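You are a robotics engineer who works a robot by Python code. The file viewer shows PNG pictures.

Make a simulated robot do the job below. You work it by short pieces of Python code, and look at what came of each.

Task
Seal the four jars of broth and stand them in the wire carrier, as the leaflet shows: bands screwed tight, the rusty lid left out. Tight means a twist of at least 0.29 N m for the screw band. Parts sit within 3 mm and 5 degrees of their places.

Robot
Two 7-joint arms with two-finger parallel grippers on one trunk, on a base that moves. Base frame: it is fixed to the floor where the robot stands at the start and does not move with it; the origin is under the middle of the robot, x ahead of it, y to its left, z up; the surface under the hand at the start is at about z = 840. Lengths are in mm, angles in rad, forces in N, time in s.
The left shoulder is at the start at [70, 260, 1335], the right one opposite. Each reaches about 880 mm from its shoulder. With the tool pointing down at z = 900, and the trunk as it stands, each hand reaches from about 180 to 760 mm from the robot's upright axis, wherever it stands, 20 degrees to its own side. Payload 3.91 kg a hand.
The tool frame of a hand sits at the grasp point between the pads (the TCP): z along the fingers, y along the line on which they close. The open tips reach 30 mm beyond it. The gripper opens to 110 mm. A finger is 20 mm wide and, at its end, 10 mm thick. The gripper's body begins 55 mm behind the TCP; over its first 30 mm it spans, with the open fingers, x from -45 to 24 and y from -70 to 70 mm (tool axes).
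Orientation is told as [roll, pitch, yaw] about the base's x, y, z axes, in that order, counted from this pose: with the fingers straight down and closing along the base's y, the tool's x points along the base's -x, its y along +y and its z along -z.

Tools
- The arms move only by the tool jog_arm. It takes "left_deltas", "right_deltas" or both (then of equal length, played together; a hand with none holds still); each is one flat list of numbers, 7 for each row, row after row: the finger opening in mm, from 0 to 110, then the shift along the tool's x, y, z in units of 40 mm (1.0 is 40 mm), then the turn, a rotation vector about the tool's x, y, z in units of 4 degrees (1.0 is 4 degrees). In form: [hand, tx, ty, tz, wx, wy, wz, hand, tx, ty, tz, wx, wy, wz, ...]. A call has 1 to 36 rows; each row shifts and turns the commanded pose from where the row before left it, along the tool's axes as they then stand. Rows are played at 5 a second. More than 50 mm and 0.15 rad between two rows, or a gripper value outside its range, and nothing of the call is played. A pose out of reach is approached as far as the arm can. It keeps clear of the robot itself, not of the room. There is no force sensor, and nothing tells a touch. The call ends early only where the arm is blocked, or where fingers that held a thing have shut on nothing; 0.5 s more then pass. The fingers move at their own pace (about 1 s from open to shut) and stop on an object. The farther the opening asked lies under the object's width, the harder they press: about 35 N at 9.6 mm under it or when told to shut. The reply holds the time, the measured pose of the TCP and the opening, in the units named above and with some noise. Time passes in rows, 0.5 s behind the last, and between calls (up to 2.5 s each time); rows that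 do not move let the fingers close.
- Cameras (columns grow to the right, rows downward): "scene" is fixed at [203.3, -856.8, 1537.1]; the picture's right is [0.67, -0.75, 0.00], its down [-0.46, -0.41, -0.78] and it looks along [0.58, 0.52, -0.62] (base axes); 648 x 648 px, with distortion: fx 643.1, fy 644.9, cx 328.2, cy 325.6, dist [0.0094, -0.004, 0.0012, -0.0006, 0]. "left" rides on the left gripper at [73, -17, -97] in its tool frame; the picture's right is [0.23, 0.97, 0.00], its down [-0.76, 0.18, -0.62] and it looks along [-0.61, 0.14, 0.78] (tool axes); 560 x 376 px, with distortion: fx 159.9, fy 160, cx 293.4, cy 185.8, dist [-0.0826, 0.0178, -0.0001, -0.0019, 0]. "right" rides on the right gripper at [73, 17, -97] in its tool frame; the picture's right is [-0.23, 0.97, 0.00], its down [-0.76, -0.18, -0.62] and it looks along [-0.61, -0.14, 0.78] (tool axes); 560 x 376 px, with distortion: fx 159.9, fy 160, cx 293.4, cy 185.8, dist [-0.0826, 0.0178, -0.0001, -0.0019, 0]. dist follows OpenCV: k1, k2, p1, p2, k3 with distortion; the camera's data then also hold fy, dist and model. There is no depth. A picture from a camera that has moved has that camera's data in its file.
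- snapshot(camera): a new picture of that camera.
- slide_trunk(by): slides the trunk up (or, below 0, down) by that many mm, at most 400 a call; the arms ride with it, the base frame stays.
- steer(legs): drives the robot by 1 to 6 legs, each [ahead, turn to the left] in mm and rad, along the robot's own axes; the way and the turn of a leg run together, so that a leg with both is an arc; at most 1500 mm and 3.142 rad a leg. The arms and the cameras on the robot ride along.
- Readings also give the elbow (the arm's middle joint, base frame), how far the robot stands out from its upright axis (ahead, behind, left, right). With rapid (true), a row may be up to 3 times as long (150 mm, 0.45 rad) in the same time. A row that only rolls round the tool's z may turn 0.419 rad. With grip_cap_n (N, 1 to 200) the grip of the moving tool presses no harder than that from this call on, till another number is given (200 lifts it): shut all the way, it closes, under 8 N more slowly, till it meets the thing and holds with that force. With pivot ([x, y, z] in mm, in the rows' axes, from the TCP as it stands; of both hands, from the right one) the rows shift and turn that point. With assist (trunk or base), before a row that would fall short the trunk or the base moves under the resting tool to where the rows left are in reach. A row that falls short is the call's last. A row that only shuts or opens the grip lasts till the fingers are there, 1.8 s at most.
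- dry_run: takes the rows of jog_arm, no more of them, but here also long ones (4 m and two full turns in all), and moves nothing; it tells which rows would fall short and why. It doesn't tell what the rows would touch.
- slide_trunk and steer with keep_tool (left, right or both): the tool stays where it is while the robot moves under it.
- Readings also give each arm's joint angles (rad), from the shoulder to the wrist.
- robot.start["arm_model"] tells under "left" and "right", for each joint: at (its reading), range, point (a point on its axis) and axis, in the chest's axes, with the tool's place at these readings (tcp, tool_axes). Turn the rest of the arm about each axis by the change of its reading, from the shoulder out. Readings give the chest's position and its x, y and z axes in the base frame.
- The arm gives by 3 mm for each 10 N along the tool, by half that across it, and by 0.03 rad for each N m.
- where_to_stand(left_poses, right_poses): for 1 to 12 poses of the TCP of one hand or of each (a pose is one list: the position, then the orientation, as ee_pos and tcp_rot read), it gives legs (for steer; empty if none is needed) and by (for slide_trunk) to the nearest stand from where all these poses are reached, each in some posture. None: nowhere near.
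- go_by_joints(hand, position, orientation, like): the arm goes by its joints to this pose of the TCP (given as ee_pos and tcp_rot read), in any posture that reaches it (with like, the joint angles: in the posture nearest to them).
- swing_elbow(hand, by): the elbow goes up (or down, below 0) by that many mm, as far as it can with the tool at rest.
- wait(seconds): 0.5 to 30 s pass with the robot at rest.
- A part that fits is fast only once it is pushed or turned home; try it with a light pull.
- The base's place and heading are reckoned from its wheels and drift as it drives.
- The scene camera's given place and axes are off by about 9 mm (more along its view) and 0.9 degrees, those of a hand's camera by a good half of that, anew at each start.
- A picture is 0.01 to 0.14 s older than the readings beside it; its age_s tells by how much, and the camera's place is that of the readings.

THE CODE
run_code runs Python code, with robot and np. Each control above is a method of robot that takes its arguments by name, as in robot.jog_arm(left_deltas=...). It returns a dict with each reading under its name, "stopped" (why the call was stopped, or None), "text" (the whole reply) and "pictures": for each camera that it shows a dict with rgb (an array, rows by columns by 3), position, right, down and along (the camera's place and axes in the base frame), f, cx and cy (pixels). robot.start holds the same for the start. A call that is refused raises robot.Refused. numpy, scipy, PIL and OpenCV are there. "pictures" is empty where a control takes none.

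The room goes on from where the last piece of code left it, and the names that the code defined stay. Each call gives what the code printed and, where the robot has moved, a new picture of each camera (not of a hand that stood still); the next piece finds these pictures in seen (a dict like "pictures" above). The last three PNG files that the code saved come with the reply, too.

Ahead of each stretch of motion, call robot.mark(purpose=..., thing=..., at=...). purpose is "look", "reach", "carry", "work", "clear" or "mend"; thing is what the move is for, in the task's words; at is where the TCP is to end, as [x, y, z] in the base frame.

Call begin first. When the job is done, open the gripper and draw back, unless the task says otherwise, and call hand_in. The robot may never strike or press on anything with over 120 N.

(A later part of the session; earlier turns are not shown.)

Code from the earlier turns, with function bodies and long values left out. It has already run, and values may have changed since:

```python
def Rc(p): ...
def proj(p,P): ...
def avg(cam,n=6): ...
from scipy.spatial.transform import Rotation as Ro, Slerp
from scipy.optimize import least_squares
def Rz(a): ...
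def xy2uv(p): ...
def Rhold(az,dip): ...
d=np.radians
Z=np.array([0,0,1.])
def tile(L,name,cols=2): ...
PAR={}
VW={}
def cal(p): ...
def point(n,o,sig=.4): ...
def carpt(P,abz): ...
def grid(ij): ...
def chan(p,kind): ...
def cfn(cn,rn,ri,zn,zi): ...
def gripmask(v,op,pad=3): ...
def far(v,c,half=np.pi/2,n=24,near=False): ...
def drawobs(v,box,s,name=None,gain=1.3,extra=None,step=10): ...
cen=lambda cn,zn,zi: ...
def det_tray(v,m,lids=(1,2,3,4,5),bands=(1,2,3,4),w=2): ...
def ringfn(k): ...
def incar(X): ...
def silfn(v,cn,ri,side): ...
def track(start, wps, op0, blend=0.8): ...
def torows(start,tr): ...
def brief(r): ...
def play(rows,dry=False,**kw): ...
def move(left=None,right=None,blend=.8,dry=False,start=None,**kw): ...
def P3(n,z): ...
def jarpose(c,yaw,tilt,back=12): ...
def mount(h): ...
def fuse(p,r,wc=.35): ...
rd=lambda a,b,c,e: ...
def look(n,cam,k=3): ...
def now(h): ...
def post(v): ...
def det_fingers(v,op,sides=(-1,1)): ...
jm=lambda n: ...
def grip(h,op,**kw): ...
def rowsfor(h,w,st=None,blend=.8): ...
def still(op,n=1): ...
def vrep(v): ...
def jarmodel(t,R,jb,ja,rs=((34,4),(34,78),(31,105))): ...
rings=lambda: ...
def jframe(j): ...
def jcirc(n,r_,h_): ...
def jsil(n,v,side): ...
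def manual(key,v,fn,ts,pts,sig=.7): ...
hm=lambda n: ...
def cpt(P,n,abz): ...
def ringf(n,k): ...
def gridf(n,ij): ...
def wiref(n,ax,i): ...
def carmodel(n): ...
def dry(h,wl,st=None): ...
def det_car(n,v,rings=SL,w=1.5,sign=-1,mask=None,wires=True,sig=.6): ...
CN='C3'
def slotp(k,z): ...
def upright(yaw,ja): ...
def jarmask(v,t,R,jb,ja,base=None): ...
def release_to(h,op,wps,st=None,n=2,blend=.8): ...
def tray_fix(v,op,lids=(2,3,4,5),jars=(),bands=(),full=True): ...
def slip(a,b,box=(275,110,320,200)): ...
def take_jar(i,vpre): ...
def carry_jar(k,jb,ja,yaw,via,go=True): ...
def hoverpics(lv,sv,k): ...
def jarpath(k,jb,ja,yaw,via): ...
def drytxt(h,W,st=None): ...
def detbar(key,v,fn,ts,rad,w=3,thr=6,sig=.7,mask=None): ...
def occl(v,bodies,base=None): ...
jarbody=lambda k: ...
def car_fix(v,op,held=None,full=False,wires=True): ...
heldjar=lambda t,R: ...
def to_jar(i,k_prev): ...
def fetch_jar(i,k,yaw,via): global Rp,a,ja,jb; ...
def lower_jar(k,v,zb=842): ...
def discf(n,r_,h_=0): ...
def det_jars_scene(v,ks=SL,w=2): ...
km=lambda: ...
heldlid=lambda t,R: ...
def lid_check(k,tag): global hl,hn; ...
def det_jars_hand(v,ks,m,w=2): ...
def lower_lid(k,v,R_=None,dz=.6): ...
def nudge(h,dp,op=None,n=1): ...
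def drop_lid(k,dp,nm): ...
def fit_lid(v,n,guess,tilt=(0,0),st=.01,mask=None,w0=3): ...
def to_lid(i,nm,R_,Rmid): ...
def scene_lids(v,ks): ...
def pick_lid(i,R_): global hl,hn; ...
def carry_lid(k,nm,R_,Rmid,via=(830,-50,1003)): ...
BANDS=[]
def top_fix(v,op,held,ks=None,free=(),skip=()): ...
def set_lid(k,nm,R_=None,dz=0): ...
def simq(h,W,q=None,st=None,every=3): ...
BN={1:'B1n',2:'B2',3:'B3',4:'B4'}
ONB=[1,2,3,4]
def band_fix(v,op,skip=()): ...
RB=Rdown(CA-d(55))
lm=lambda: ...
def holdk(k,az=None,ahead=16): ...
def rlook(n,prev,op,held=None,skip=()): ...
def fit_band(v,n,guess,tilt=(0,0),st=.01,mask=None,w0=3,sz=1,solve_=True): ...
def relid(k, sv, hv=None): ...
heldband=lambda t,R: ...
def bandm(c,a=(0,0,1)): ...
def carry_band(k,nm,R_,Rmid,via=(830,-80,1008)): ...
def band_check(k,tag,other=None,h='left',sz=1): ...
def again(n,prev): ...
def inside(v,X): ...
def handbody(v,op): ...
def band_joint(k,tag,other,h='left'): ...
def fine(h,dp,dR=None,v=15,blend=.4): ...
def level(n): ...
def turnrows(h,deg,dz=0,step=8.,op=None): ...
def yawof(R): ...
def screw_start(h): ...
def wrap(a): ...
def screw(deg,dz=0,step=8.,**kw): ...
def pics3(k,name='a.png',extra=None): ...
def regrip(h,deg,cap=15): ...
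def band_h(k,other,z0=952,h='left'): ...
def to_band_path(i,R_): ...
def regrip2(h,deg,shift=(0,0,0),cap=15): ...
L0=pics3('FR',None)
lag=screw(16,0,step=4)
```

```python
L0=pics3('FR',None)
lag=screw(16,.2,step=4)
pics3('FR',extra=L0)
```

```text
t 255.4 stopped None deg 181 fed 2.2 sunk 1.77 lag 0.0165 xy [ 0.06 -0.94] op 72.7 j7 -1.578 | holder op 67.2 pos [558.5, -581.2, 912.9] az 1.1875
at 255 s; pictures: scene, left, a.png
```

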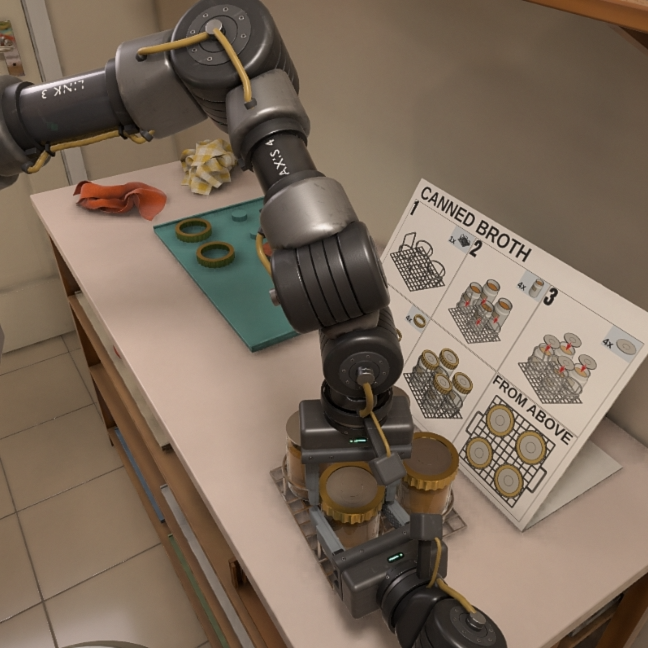

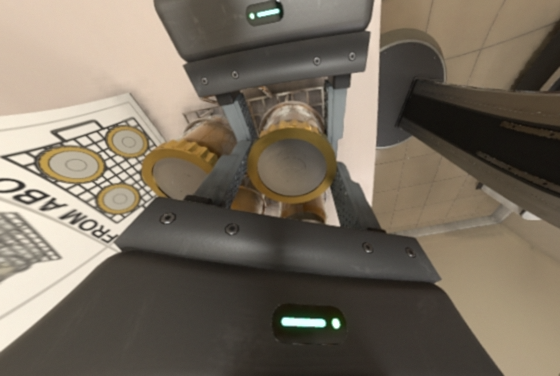

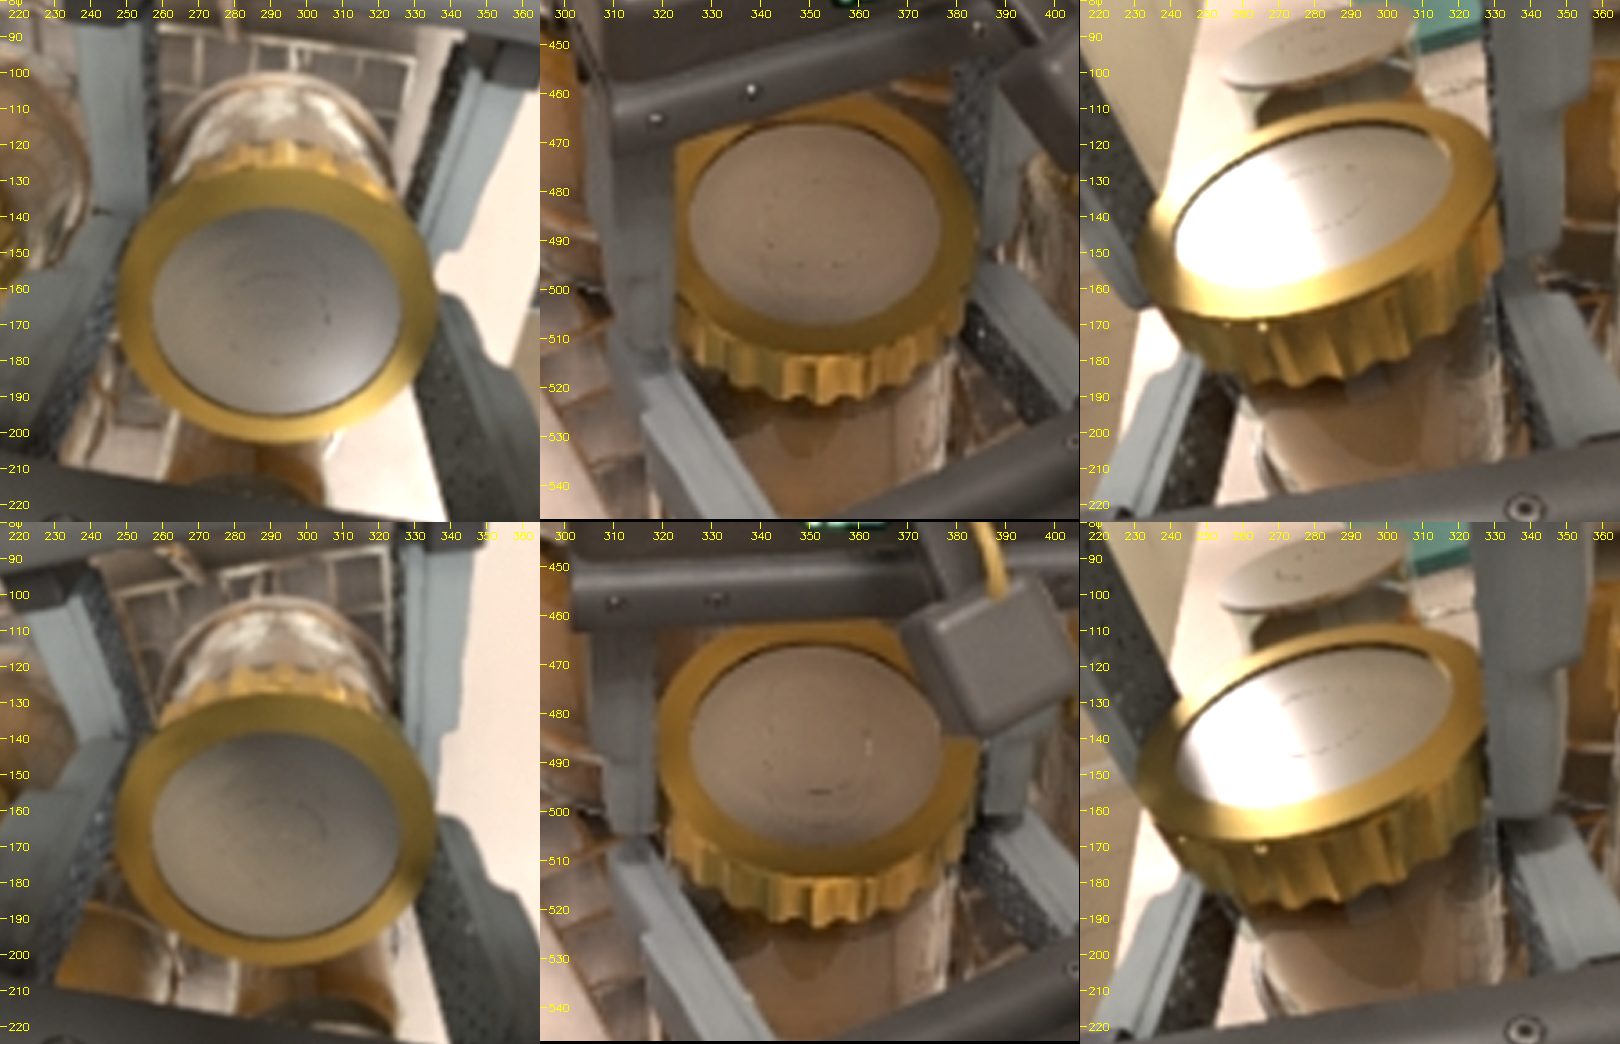

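```python
import cv2
def camrot(v0,img1,excl=[(150,0,400,376)],ymax=200):
    p=cal(v0); g0=cv2.cvtColor(p['rgb'],cv2.COLOR_RGB2GRAY); g1=cv2.cvtColor(img1,cv2.COLOR_RGB2GRAY)
    m=np.full(g0.shape,255,np.uint8); m[ymax:]=0
    for e in excl: m[e[1]:e[3],e[0]:e[2]]=0
    g1=np.clip(g1*(g0[m>0].mean()/g1[m>0].mean()),0,255).astype(np.uint8)
    a=cv2.goodFeaturesToTrack(g0,150,.01,5,mask=m); b,s,e=cv2.calcOpticalFlowPyrLK(g0,g1,a,None,winSize=(15,15),maxLevel=2)
    a=a[s[:,0]>0,0]; b=b[s[:,0]>0,0]
    K=np.array([[p['f'],0,p['cx']],[0,p['fy'],p['cy']],[0,0,1]]); u=lambda x:(lambda r:r/np.linalg.norm(r,axis=1)[:,None])(np.c_[cv2.undistortPoints(x[:,None].astype(float),K,np.array(p['dist'],float))[:,0],np.ones(len(x))]@Rc(p).T)
    A,B=u(a),u(b); r=least_squares(lambda w:(A@Ro.from_rotvec(w).as_matrix()-B).ravel(),np.zeros(3),loss='cauchy',f_scale=.002)
    return r.x.round(4).tolist(),len(a)
for v in ['obhFR','obiFR','oh5','oh6','oh7','oh8','oh9']: print(v,camrot('rhFR',VW[v]['rgb']))
im=avg('right',3)['rgb']; print('now',camrot('rhFR',im))
from PIL import Image
Image.fromarray(np.hstack([VW['rhFR']['rgb'],im])).resize((1680,564)).save('a.png')
```

```text
obhFR ([-0.0, 0.0001, -0.0009], 150)
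obiFR ([-0.0001, 0.0001, -0.0008], 149)
oh5 ([-0.0003, -0.0005, -0.0018], 150)
oh6 ([-0.001, -0.0, -0.0064], 150)
oh7 ([-0.0023, 0.0006, -0.0033], 150)
oh8 ([-0.0013, 0.0019, -0.0079], 150)
oh9 ([-0.0011, 0.0023, -0.013], 150)
now ([-0.0028, 0.0028, -0.02], 147)
at 255 s; pictures: a.png
```

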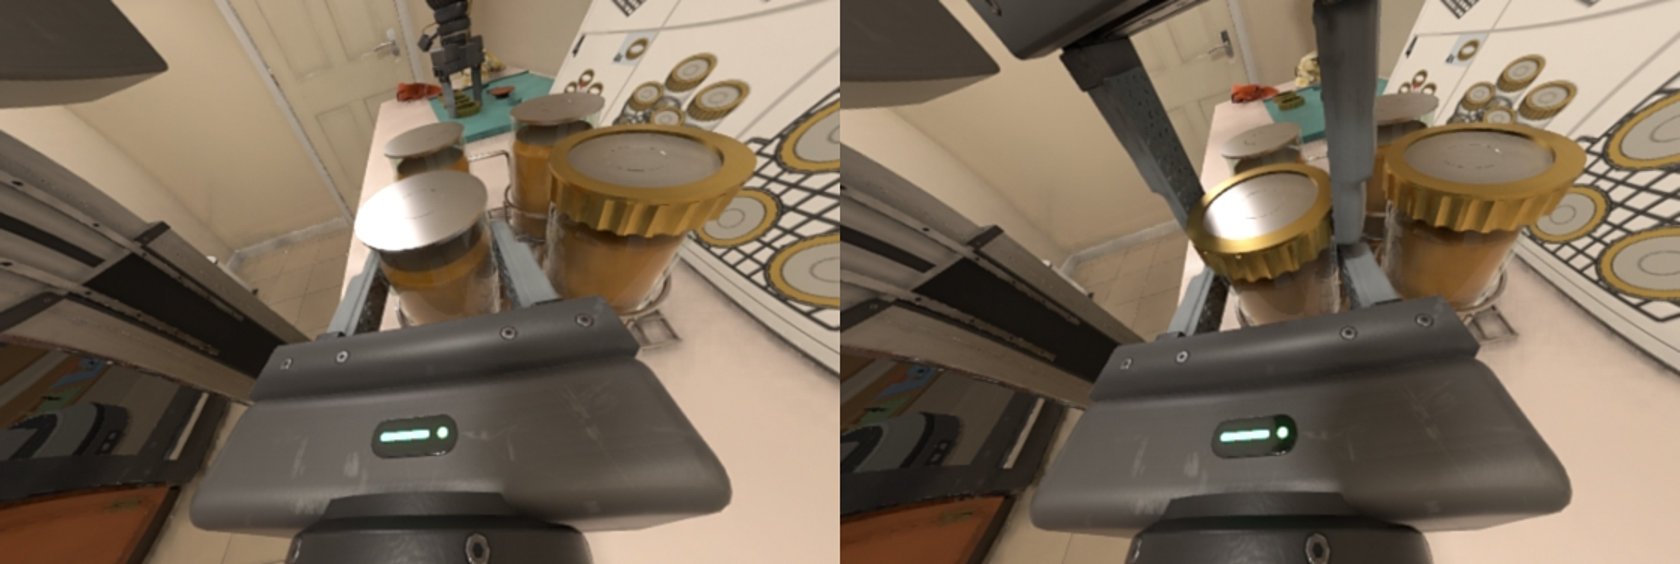

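```python
L0=pics3('FR',None)
lag=screw(8,0,step=4)
print(camrot('rhFR',avg('right',3)['rgb']))
pics3('FR',extra=L0)
```

```text
t 256.3 stopped None deg 189 fed 2.2 sunk 2.16 lag 0.0062 xy [0.13 1.35] op 71.6 j7 -1.712 | holder op 67.2 pos [558.4, -581.2, 912.9] az 1.1992
([-0.0024, 0.0013, -0.009], 150)
at 256 s; pictures: scene, left, a.png
```

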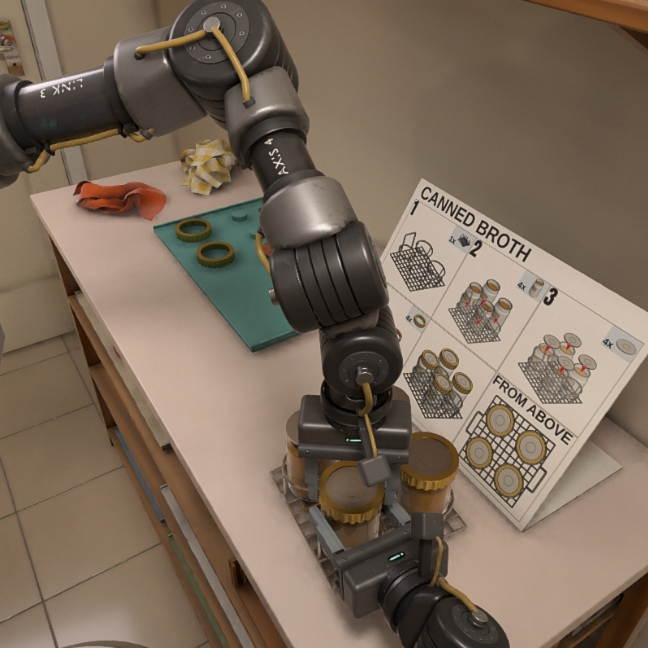

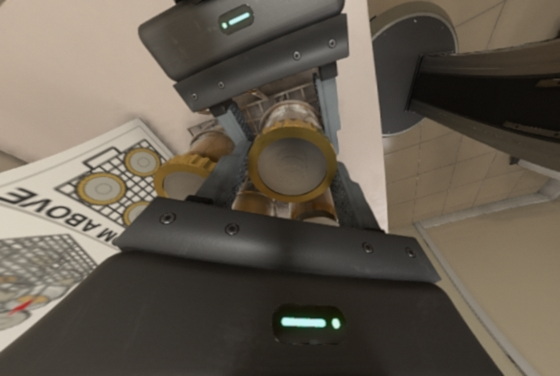

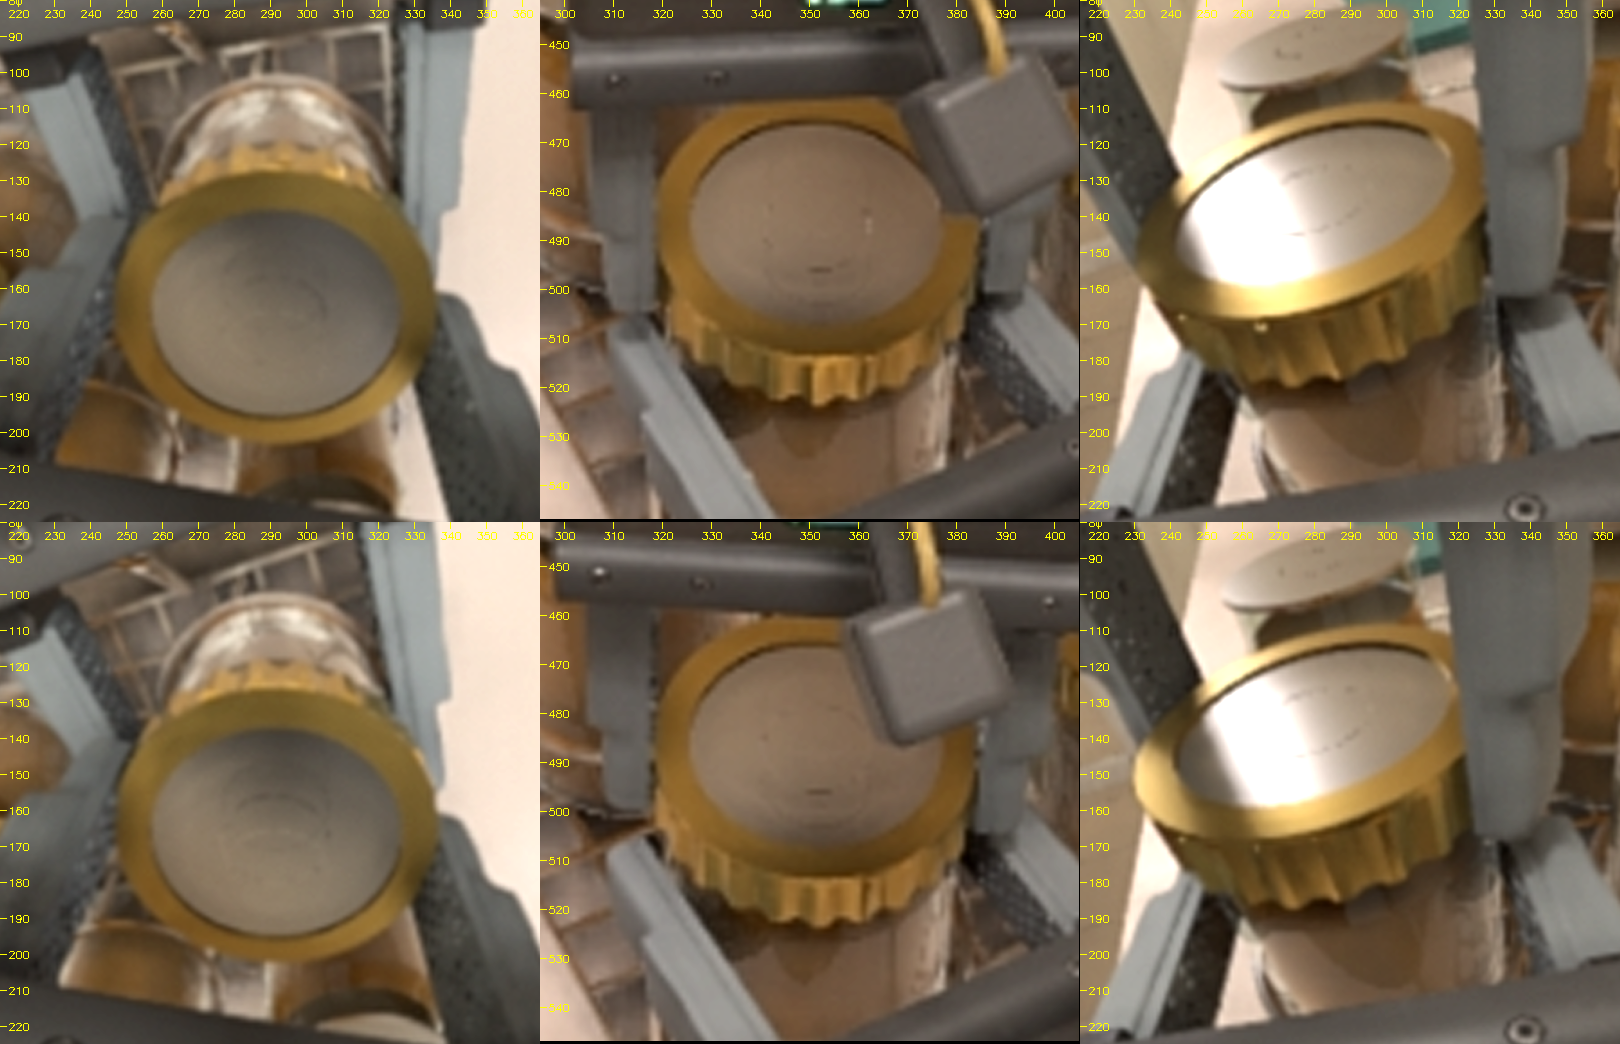

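```python
tr_,Rr=now('right'); az=np.arctan2(Rr[1,2],Rr[0,2])
RV=Rhold(az,d(90)); print(yawof(RV))
park=slotp('FR',1030)+np.array([-np.cos(az),-np.sin(az),0])*170
Wr=[dict(p=tr_-Rr[:,2]*80,v=110),dict(p=park,R=RV)]
print(park,xy2uv(park))
for k in('BL','FL'):
    W=Wr+[dict(p=slotp(k,1015)),dict(p=slotp(k,971))]
    print(k,drytxt('right',W)); q=simq('right',W,every=4)
    W2=[dict(R=Rz(-d(60*i))@RV,w=1.) for i in range(1,5)]
    q=simq('right',W2,q,(slotp(k,971),RV),every=5)
```

```text
-1.9424422854767927
[ 501.52 -729.84 1030.  ] [ 680.3 -566.9 1030. ]
BL (26, 'right hand would fall short: row 18, 19, 20, 21, 22, 23, 24, 25 (row 18: the arm would meet the other arm; short by 34.0 mm and 0.0 rad; the last pose')
0 [ 1.25  0.62 -2.02  1.56  0.15  0.74 -2.09] 0.0 elbow [ 478. -755. 1125.] j5 [ 626. -643.  982.] j6 [ 676. -595.  946.]
4 [ 1.29  0.73 -2.02  1.54  0.1   0.86 -2.11] 0.0 elbow [ 451. -782. 1141.] j5 [ 616. -695.  999.] j6 [ 670. -656.  960.]
8 [ 1.65  0.77 -2.16  1.72 -0.27  0.63 -2.14] 0.0 elbow [ 452. -797. 1244.] j5 [ 628. -700. 1124.] j6 [ 670. -667. 1068.]
12 [ 1.95  0.64 -2.21  1.85 -0.72  0.41 -2.05] 0.0 elbow [ 476. -763. 1339.] j5 [ 646. -635. 1242.] j6 [ 675. -621. 1171.]
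16 [ 2.05  0.36 -2.19  1.84 -1.03  0.33 -1.91] 0.0 elbow [ 527. -680. 1392.] j5 [ 673. -526. 1291.] j6 [ 696. -536. 1217.]
20 [ 1.95 -0.05 -2.09  1.45 -1.08  0.44 -1.83] 0.0 elbow [ 596. -538. 1365.] j5 [ 737. -372. 1279.] j6 [ 769. -383. 1209.]
24 [ 1.82 -0.3  -2.16  1.08 -1.07  0.51 -1.89] 0.0 elbow [ 614. -446. 1311.] j5 [ 770. -292. 1230.] j6 [ 805. -307. 1162.]
0 [ 1.82 -0.3  -2.15  1.08 -1.09  0.51 -1.89] 0.0 elbow [ 614. -446. 1308.] j5 [ 771. -292. 1229.] j6 [ 805. -307. 1161.]
5 [ 1.74 -0.28 -1.98  1.   -1.26  0.38 -1.23] 0.0 elbow [ 618. -452. 1286.] j5 [ 781. -292. 1233.] j6 [ 805. -307. 1161.]
10 [ 1.68 -0.28 -1.84  0.93 -1.39  0.26 -0.32] 0.0 elbow [ 620. -454. 1268.] j5 [ 790. -295. 1236.] j6 [ 805. -307. 1161.]
15 [ 1.64 -0.27 -1.75  0.89 -1.46  0.17  0.63] 0.0 elbow [ 621. -454. 1257.] j5 [ 795. -299. 1237.] j6 [ 805. -307. 1161.]
20 [ 1.63 -0.27 -1.74  0.88 -1.47  0.16  1.62] 0.0 elbow [ 621. -454. 1256.] j5 [ 796. -299. 1237.] j6 [ 805. -307. 1161.]
FL (26, 'right hand would fall short: row 18, 19, 20, 21, 22, 23, 24, 25 (row 18: the arm would meet the other arm; short by 31.0 mm and 0.017 rad; the last po')
0 [ 1.25  0.62 -2.02  1.56  0.15  0.74 -2.09] 0.0 elbow [ 478. -755. 1125.] j5 [ 626. -643.  982.] j6 [ 676. -595.  946.]
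4 [ 1.28  0.73 -2.02  1.54  0.11  0.86 -2.1 ] 0.0 elbow [ 452. -781. 1141.] j5 [ 616. -694.  998.] j6 [ 670. -655.  959.]
8 [ 1.64  0.77 -2.16  1.72 -0.26  0.64 -2.15] 0.0 elbow [ 451. -797. 1240.] j5 [ 627. -701. 1119.] j6 [ 669. -668. 1064.]
12 [ 1.93  0.65 -2.2   1.85 -0.7   0.41 -2.06] 0.0 elbow [ 474. -766. 1334.] j5 [ 645. -640. 1237.] j6 [ 674. -624. 1166.]
16 [ 2.06  0.4  -2.19  1.89 -1.03  0.31 -1.9 ] 0.0 elbow [ 518. -691. 1393.] j5 [ 661. -535. 1291.] j6 [ 682. -544. 1217.]
20 [ 1.99  0.05 -2.02  1.79 -1.07  0.32 -1.6 ] 0.0 elbow [ 584. -570. 1380.] j5 [ 674. -377. 1283.] j6 [ 698. -380. 1210.]
24 [ 1.88 -0.16 -2.01  1.62 -1.06  0.28 -1.55] 0.0 elbow [ 609. -495. 1337.] j5 [ 685. -297. 1237.] j6 [ 706. -298. 1162.]
0 [ 1.87 -0.16 -2.01  1.61 -1.07  0.27 -1.54] 0.0 elbow [ 610. -495. 1334.] j5 [ 685. -296. 1236.] j6 [ 706. -298. 1161.]
5 [ 1.8  -0.14 -1.9   1.59 -1.2   0.22 -0.8 ] 0.0 elbow [ 614. -505. 1312.] j5 [ 689. -296. 1237.] j6 [ 706. -298. 1161.]
10 [ 1.74 -0.12 -1.83  1.57 -1.29  0.17  0.16] 0.0 elbow [ 617. -510. 1295.] j5 [ 693. -296. 1237.] j6 [ 706. -298. 1161.]
15 [ 1.71 -0.12 -1.78  1.56 -1.34  0.14  1.15] 0.0 elbow [ 618. -512. 1285.] j5 [ 695. -296. 1238.] j6 [ 706. -298. 1161.]
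20 [ 1.7  -0.12 -1.76  1.56 -1.37  0.13  2.13] 0.0 elbow [ 619. -513. 1280.] j5 [ 696. -296. 1238.] j6 [ 706. -298. 1161.]
at 256 s; pictures: scene
```

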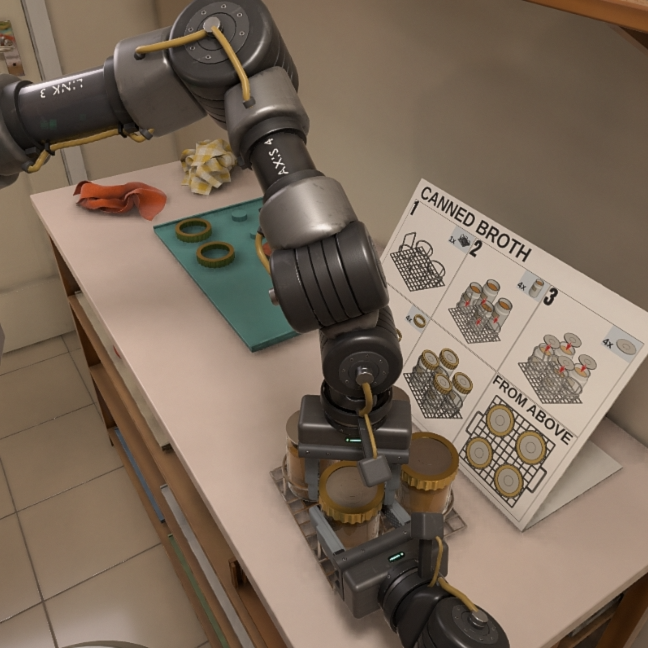

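```python
robot.mark(purpose='clear',thing='jar of broth',at=park.tolist())
play({'left':still(88,3),'right':np.vstack([still(0,2),still(84,2)])}); BANDS.append('FR')
print('unloaded',camrot('rhFR',avg('right',3)['rgb']))
for i in ONB: print(i,xy2uv(P3(BN[i],0)), RB.T@(P3(BN[i],0)-P3('B3',0)))
print('L3',RB.T@(P3('L3',0)-P3('B3',0)),RB.T@(P3('L3',0)-P3('B4',0)))
W,g=to_band_path(3,RB); print(drytxt('left',W)); simq('left',W);
pics3('FR')
```

```text
t 257.9 stopped None chest z 1238.9
  left [562.6, -568.9, 966.9] [0.004, 0.0, 0.651] op 88.6 q [1.918, -0.223, -2.135, 1.538, -0.937, 0.361, -1.721]
  right [558.2, -580.9, 912.7] [-0.029, 1.395, -1.963] op 84.3 q [1.257, 0.618, -2.035, 1.552, 0.161, 0.745, -2.086]
unloaded ([-0.0024, 0.0007, -0.0003], 150)
3 [821.9  267.72   0.  ] [0. 0. 0.]
4 [821.53 377.8    0.  ] [95.8  54.22  0.  ]
L3 [-102.76   68.21    0.  ] [-198.57   13.99    0.  ]
(37, 'every row is in reach')
0 [ 1.92 -0.22 -2.12  1.54 -0.95  0.36 -1.73] 0.0 elbow [ 693. -181. 1346.] j5 [ 672. -384. 1231.] j6 [ 696. -396. 1158.]
3 [ 1.95 -0.16 -2.06  1.58 -1.02  0.37 -1.65] 0.0 elbow [ 700. -162. 1360.] j5 [ 677. -372. 1258.] j6 [ 702. -384. 1185.]
6 [ 1.92 -0.01 -2.01  1.68 -1.1   0.3  -1.3 ] 0.0 elbow [ 726. -112. 1355.] j5 [ 703. -326. 1263.] j6 [ 724. -335. 1189.]
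9 [ 1.9   0.14 -1.99  1.76 -1.15  0.26 -0.94] 0.0 elbow [ 744.  -60. 1350.] j5 [ 729. -278. 1266.] j6 [ 748. -284. 1191.]
12 [ 1.89  0.28 -1.98  1.81 -1.19  0.23 -0.6 ] 0.0 elbow [ 753.   -8. 1345.] j5 [ 754. -229. 1268.] j6 [ 771. -233. 1193.]
15 [ 1.89  0.41 -1.99  1.83 -1.22  0.21 -0.27] 0.0 elbow [ 755.   42. 1341.] j5 [ 778. -180. 1270.] j6 [ 794. -181. 1194.]
18 [ 1.89  0.59 -2.01  1.91 -1.25  0.17  0.05] 0.0 elbow [ 747.  111. 1331.] j5 [ 790. -109. 1263.] j6 [ 803. -109. 1186.]
21 [ 1.9   0.79 -2.04  1.95 -1.27  0.12  0.33] 0.0 elbow [ 724.  182. 1316.] j5 [ 798.  -30. 1252.] j6 [ 807.  -29. 1175.]
24 [ 1.9   0.98 -2.07  1.93 -1.3   0.09  0.55] 0.0 elbow [ 689.  244. 1300.] j5 [ 805.   49. 1240.] j6 [ 811.   52. 1163.]
27 [ 1.9   1.15 -2.09  1.84 -1.33  0.07  0.73] 0.0 elbow [ 651.  292. 1282.] j5 [ 811.  129. 1229.] j6 [ 815.  132. 1151.]
30 [ 1.88  1.28 -2.09  1.68 -1.35  0.07  0.89] 0.0 elbow [ 617.  322. 1266.] j5 [ 816.  209. 1217.] j6 [ 819.  213. 1140.]
33 [ 1.81  1.33 -2.08  1.52 -1.3   0.07  0.99] 0.0 elbow [ 604.  332. 1252.] j5 [ 819.  262. 1192.] j6 [ 822.  267. 1115.]
36 [ 1.74  1.32 -2.05  1.5  -1.25  0.06  0.98] 0.0 elbow [ 607.  331. 1245.] j5 [ 820.  263. 1174.] j6 [ 822.  268. 1097.]
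at 258 s; pictures: scene, right, left, a.png
```

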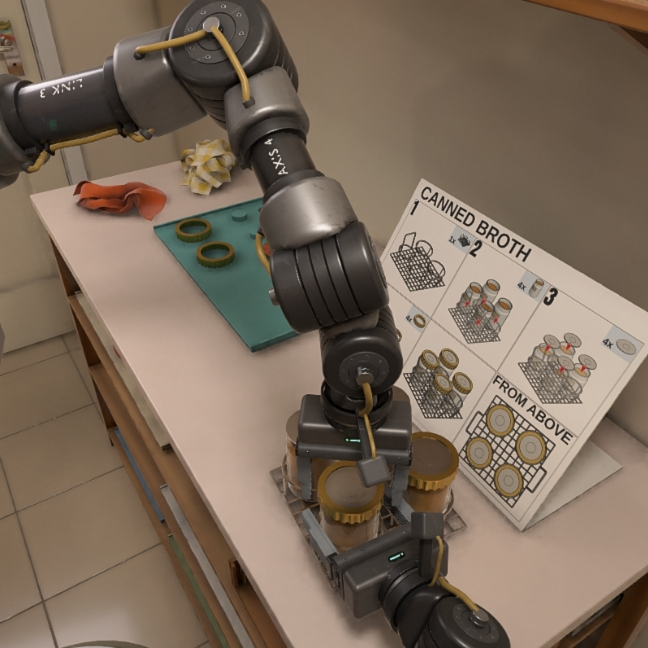

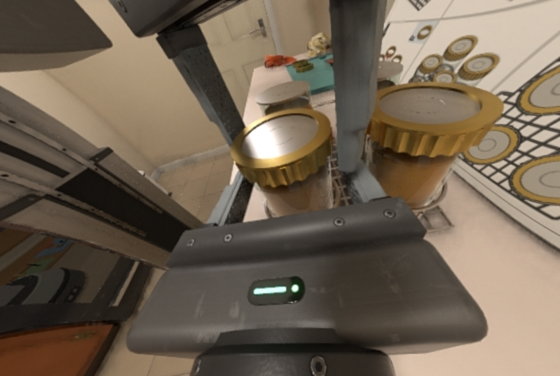

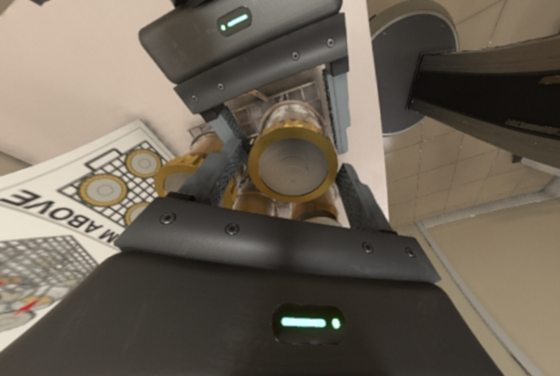

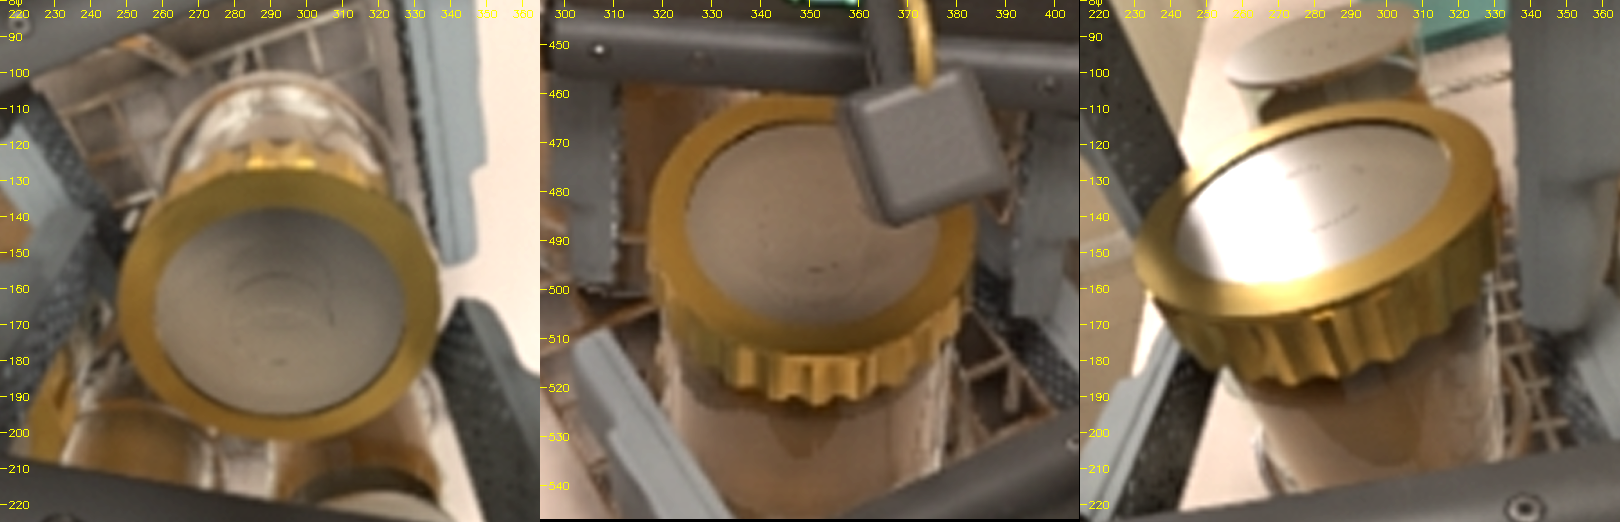

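```python
tr_,Rr=now('right')
robot.mark(purpose='reach',thing='screw band',at=g.tolist())
W[1]['v']=230; W[2]['v']=230
print(drytxt('left',W))
move(left=W,right=[dict(p=tr_-Rr[:,2]*85,v=100)])
look('lB3','left'); band_fix('lB3',92,skip=(3,))
o=fit_band('lB3','b3g',P3('B3',862.1),st=.002,mask=gripmask('lB3',92),sz=.2)
print(PAR['b3g'],P3('B3',862.1),post('lB3')[0])
tile([drawobs('lB3',(200,40,400,220),5,None,gain=1.2)],'a.png')
```

```text
(37, 'every row is in reach')
t 265.9 stopped None chest z 1240.1
  left [862.0, 34.4, 903.0] [-0.001, -0.003, -1.327] op 91.4 q [1.82, 1.311, -2.194, 1.52, -1.192, 0.086, 1.012]
  right [528.1, -658.5, 929.4] [-0.027, 1.395, -1.962] op 84.3 q [1.3, 0.75, -2.046, 1.504, 0.141, 0.93, -2.089]
  err left [-1.7  -1.23 -3.65] [-0.0029, -0.0005, -0.0] reading-cam [0.3  0.08 0.25]
  err right [-0.1   0.62  1.49] [-0.0004, -0.0003, -0.0001] reading-cam [ 0.48  0.61 -0.36]
lB3 [0.4303, 1.3587, 0.0095, -0.0039, -0.0003, 0.0012] post-read [0.53 0.72 0.53] post-raw [ 0.56  1.6  -0.19]
{'L3n@lB3': 0.29, 'B4@lB3': 0.45, 'B4i@lB3': 0.73}
{'b3g@lB3': 0.36, 'b3gi@lB3': 0.3, 'b3gj@lB3': 0.68}
b3g in hand [ 0.6   0.69 41.18] normal [-0.006, -0.001, -1.0]
[863.09  35.59 862.35  -0.     0.  ] [863.69  35.33 862.1 ] [862.53  35.12 903.53]
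at 266 s; pictures: scene, right, left, a.png
```

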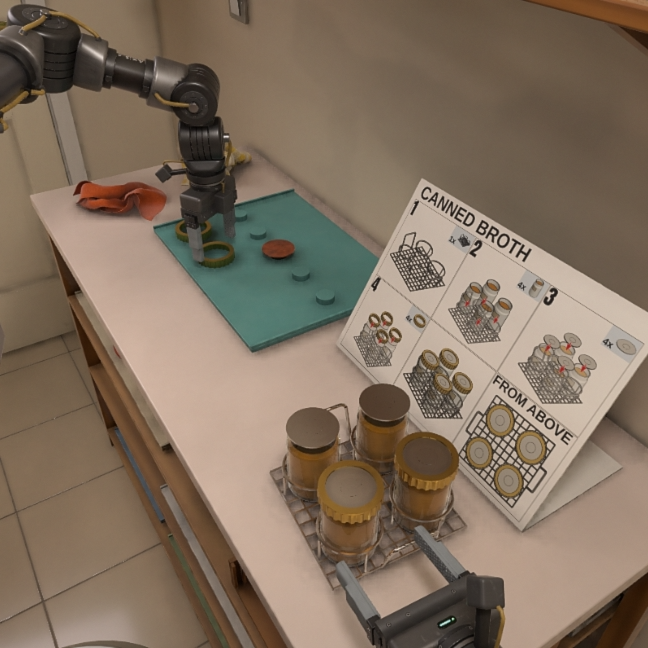

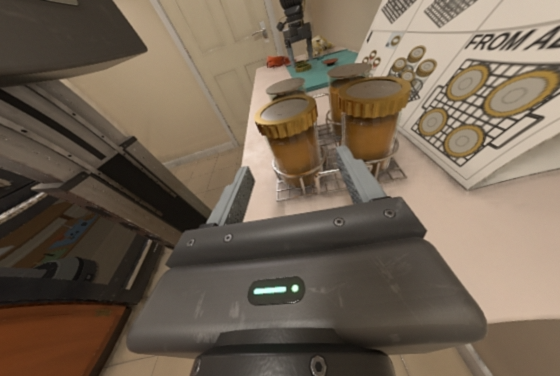

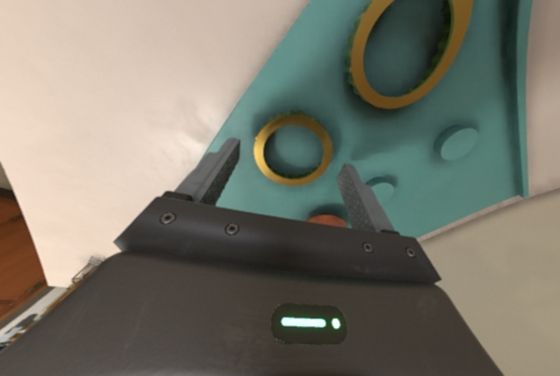

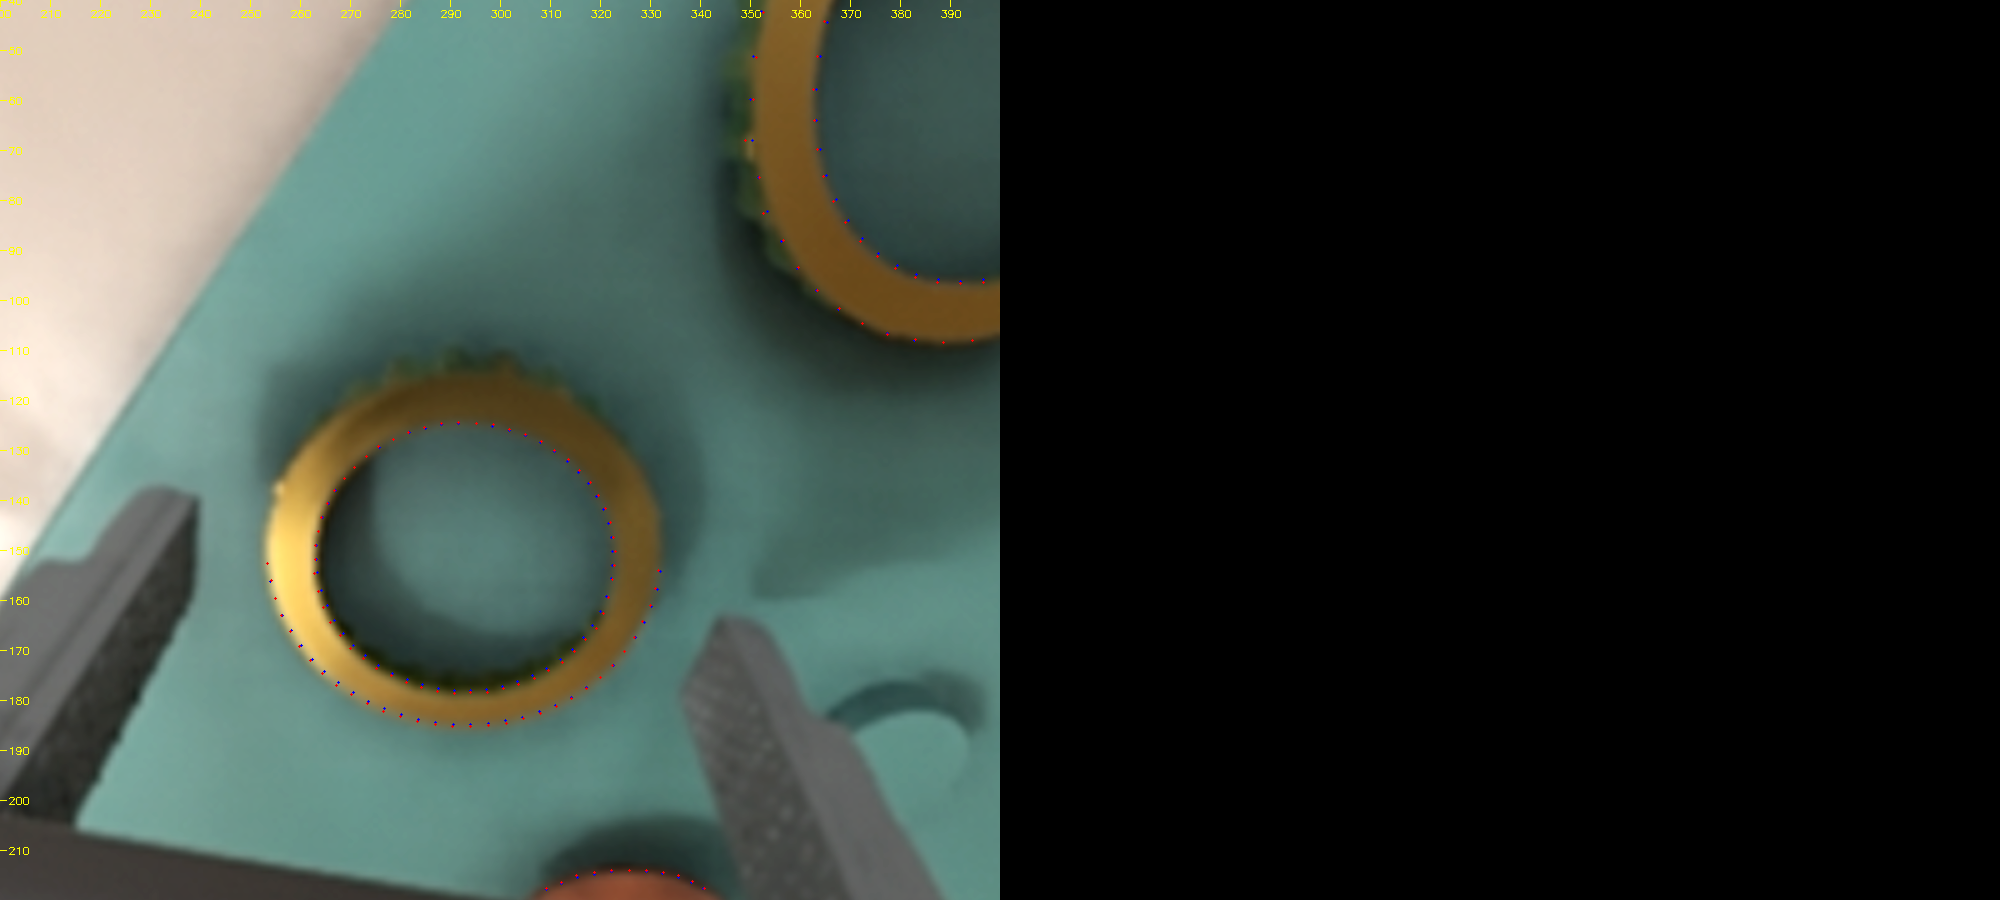

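```python
t,R=now('left'); fine('left',R@(o[0]-[0,0,19.5]),v=45)
play({'left':still(0,6)},grip_cap_n=15)
look('lB3g','left'); band_fix('lB3g',73,skip=(3,))
hl,hn=fit_band('lB3g','b3h',PAR['b3g'][:3],st=.004,mask=gripmask('lB3g',75,1),sz=.3)
look('sB3','scene')
for k in('FL','BL'): print(k,relid(k,'sB3')-slotp(k,0)[:2])
for k in BANDS:
    c,a_=fit_band('sB3','E'+k,slotp(k,950.4),st=.003,sz=.1); print(k,c-slotp(k,0))
c=proj(cal('sB3'),P3(CN,900))[0].astype(int)
tile([drawobs('lB3g',(200,60,400,220),4,None,gain=1.2),drawobs('sB3',(c[0]-110,c[1]-110,c[0]+110,c[1]+105),4,None,extra=[lm(),carmodel(CN)])],'a.png')
```

```text
t 267.3 stopped None chest z 1239.5
  left [861.5, 36.0, 880.7] [-0.001, -0.003, -1.327] op 91.4 q [1.723, 1.302, -2.15, 1.494, -1.141, 0.077, 1.002]
  right [528.1, -658.6, 929.4] [-0.027, 1.395, -1.962] op 84.3 q [1.302, 0.752, -2.046, 1.508, 0.141, 0.929, -2.089]
  err left [-0.87  0.6  -0.65] [-0.0008, 0.0013, -0.0005] reading-cam [0.64 0.   0.22]
t 269.8 stopped None chest z 1239.5
  left [863.7, 35.4, 880.2] [-0.002, -0.003, -1.327] op 72.1 q [1.723, 1.3, -2.15, 1.489, -1.141, 0.079, 0.998]
  right [528.0, -658.5, 929.4] [-0.027, 1.395, -1.962] op 84.3 q [1.302, 0.752, -2.046, 1.506, 0.141, 0.929, -2.089]
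lB3g [0.3444, 1.273, -0.574, -0.0003, -0.0001, 0.0003] post-read [-0.06  1.   -0.35] post-raw [ 1.18  1.71 -0.92]
{'B4@lB3g': 0.71, 'B4i@lB3g': 0.65}
{'b3h@lB3g': 0.18, 'b3hi@lB3g': 0.29, 'b3hj@lB3g': 0.35}
b3h in hand [ 0.19  0.11 17.38] normal [-0.006, -0.001, -1.0]
lid shift [-0.24 -0.26]
FL [ 0.2  -0.89]
lid shift [-0.35 -0.14]
BL [-0.08 -2.63]
{'EBR@sB3': 0.31, 'EBRi@sB3': 0.41, 'EBRj@sB3': 0.66}
BR [ -1.02  -0.76 950.24]
{'EFR@sB3': 0.3, 'EFRi@sB3': 0.45, 'EFRj@sB3': 0.48}
FR [ -0.27   0.02 950.3 ]
at 270 s; pictures: scene, left, a.png
```

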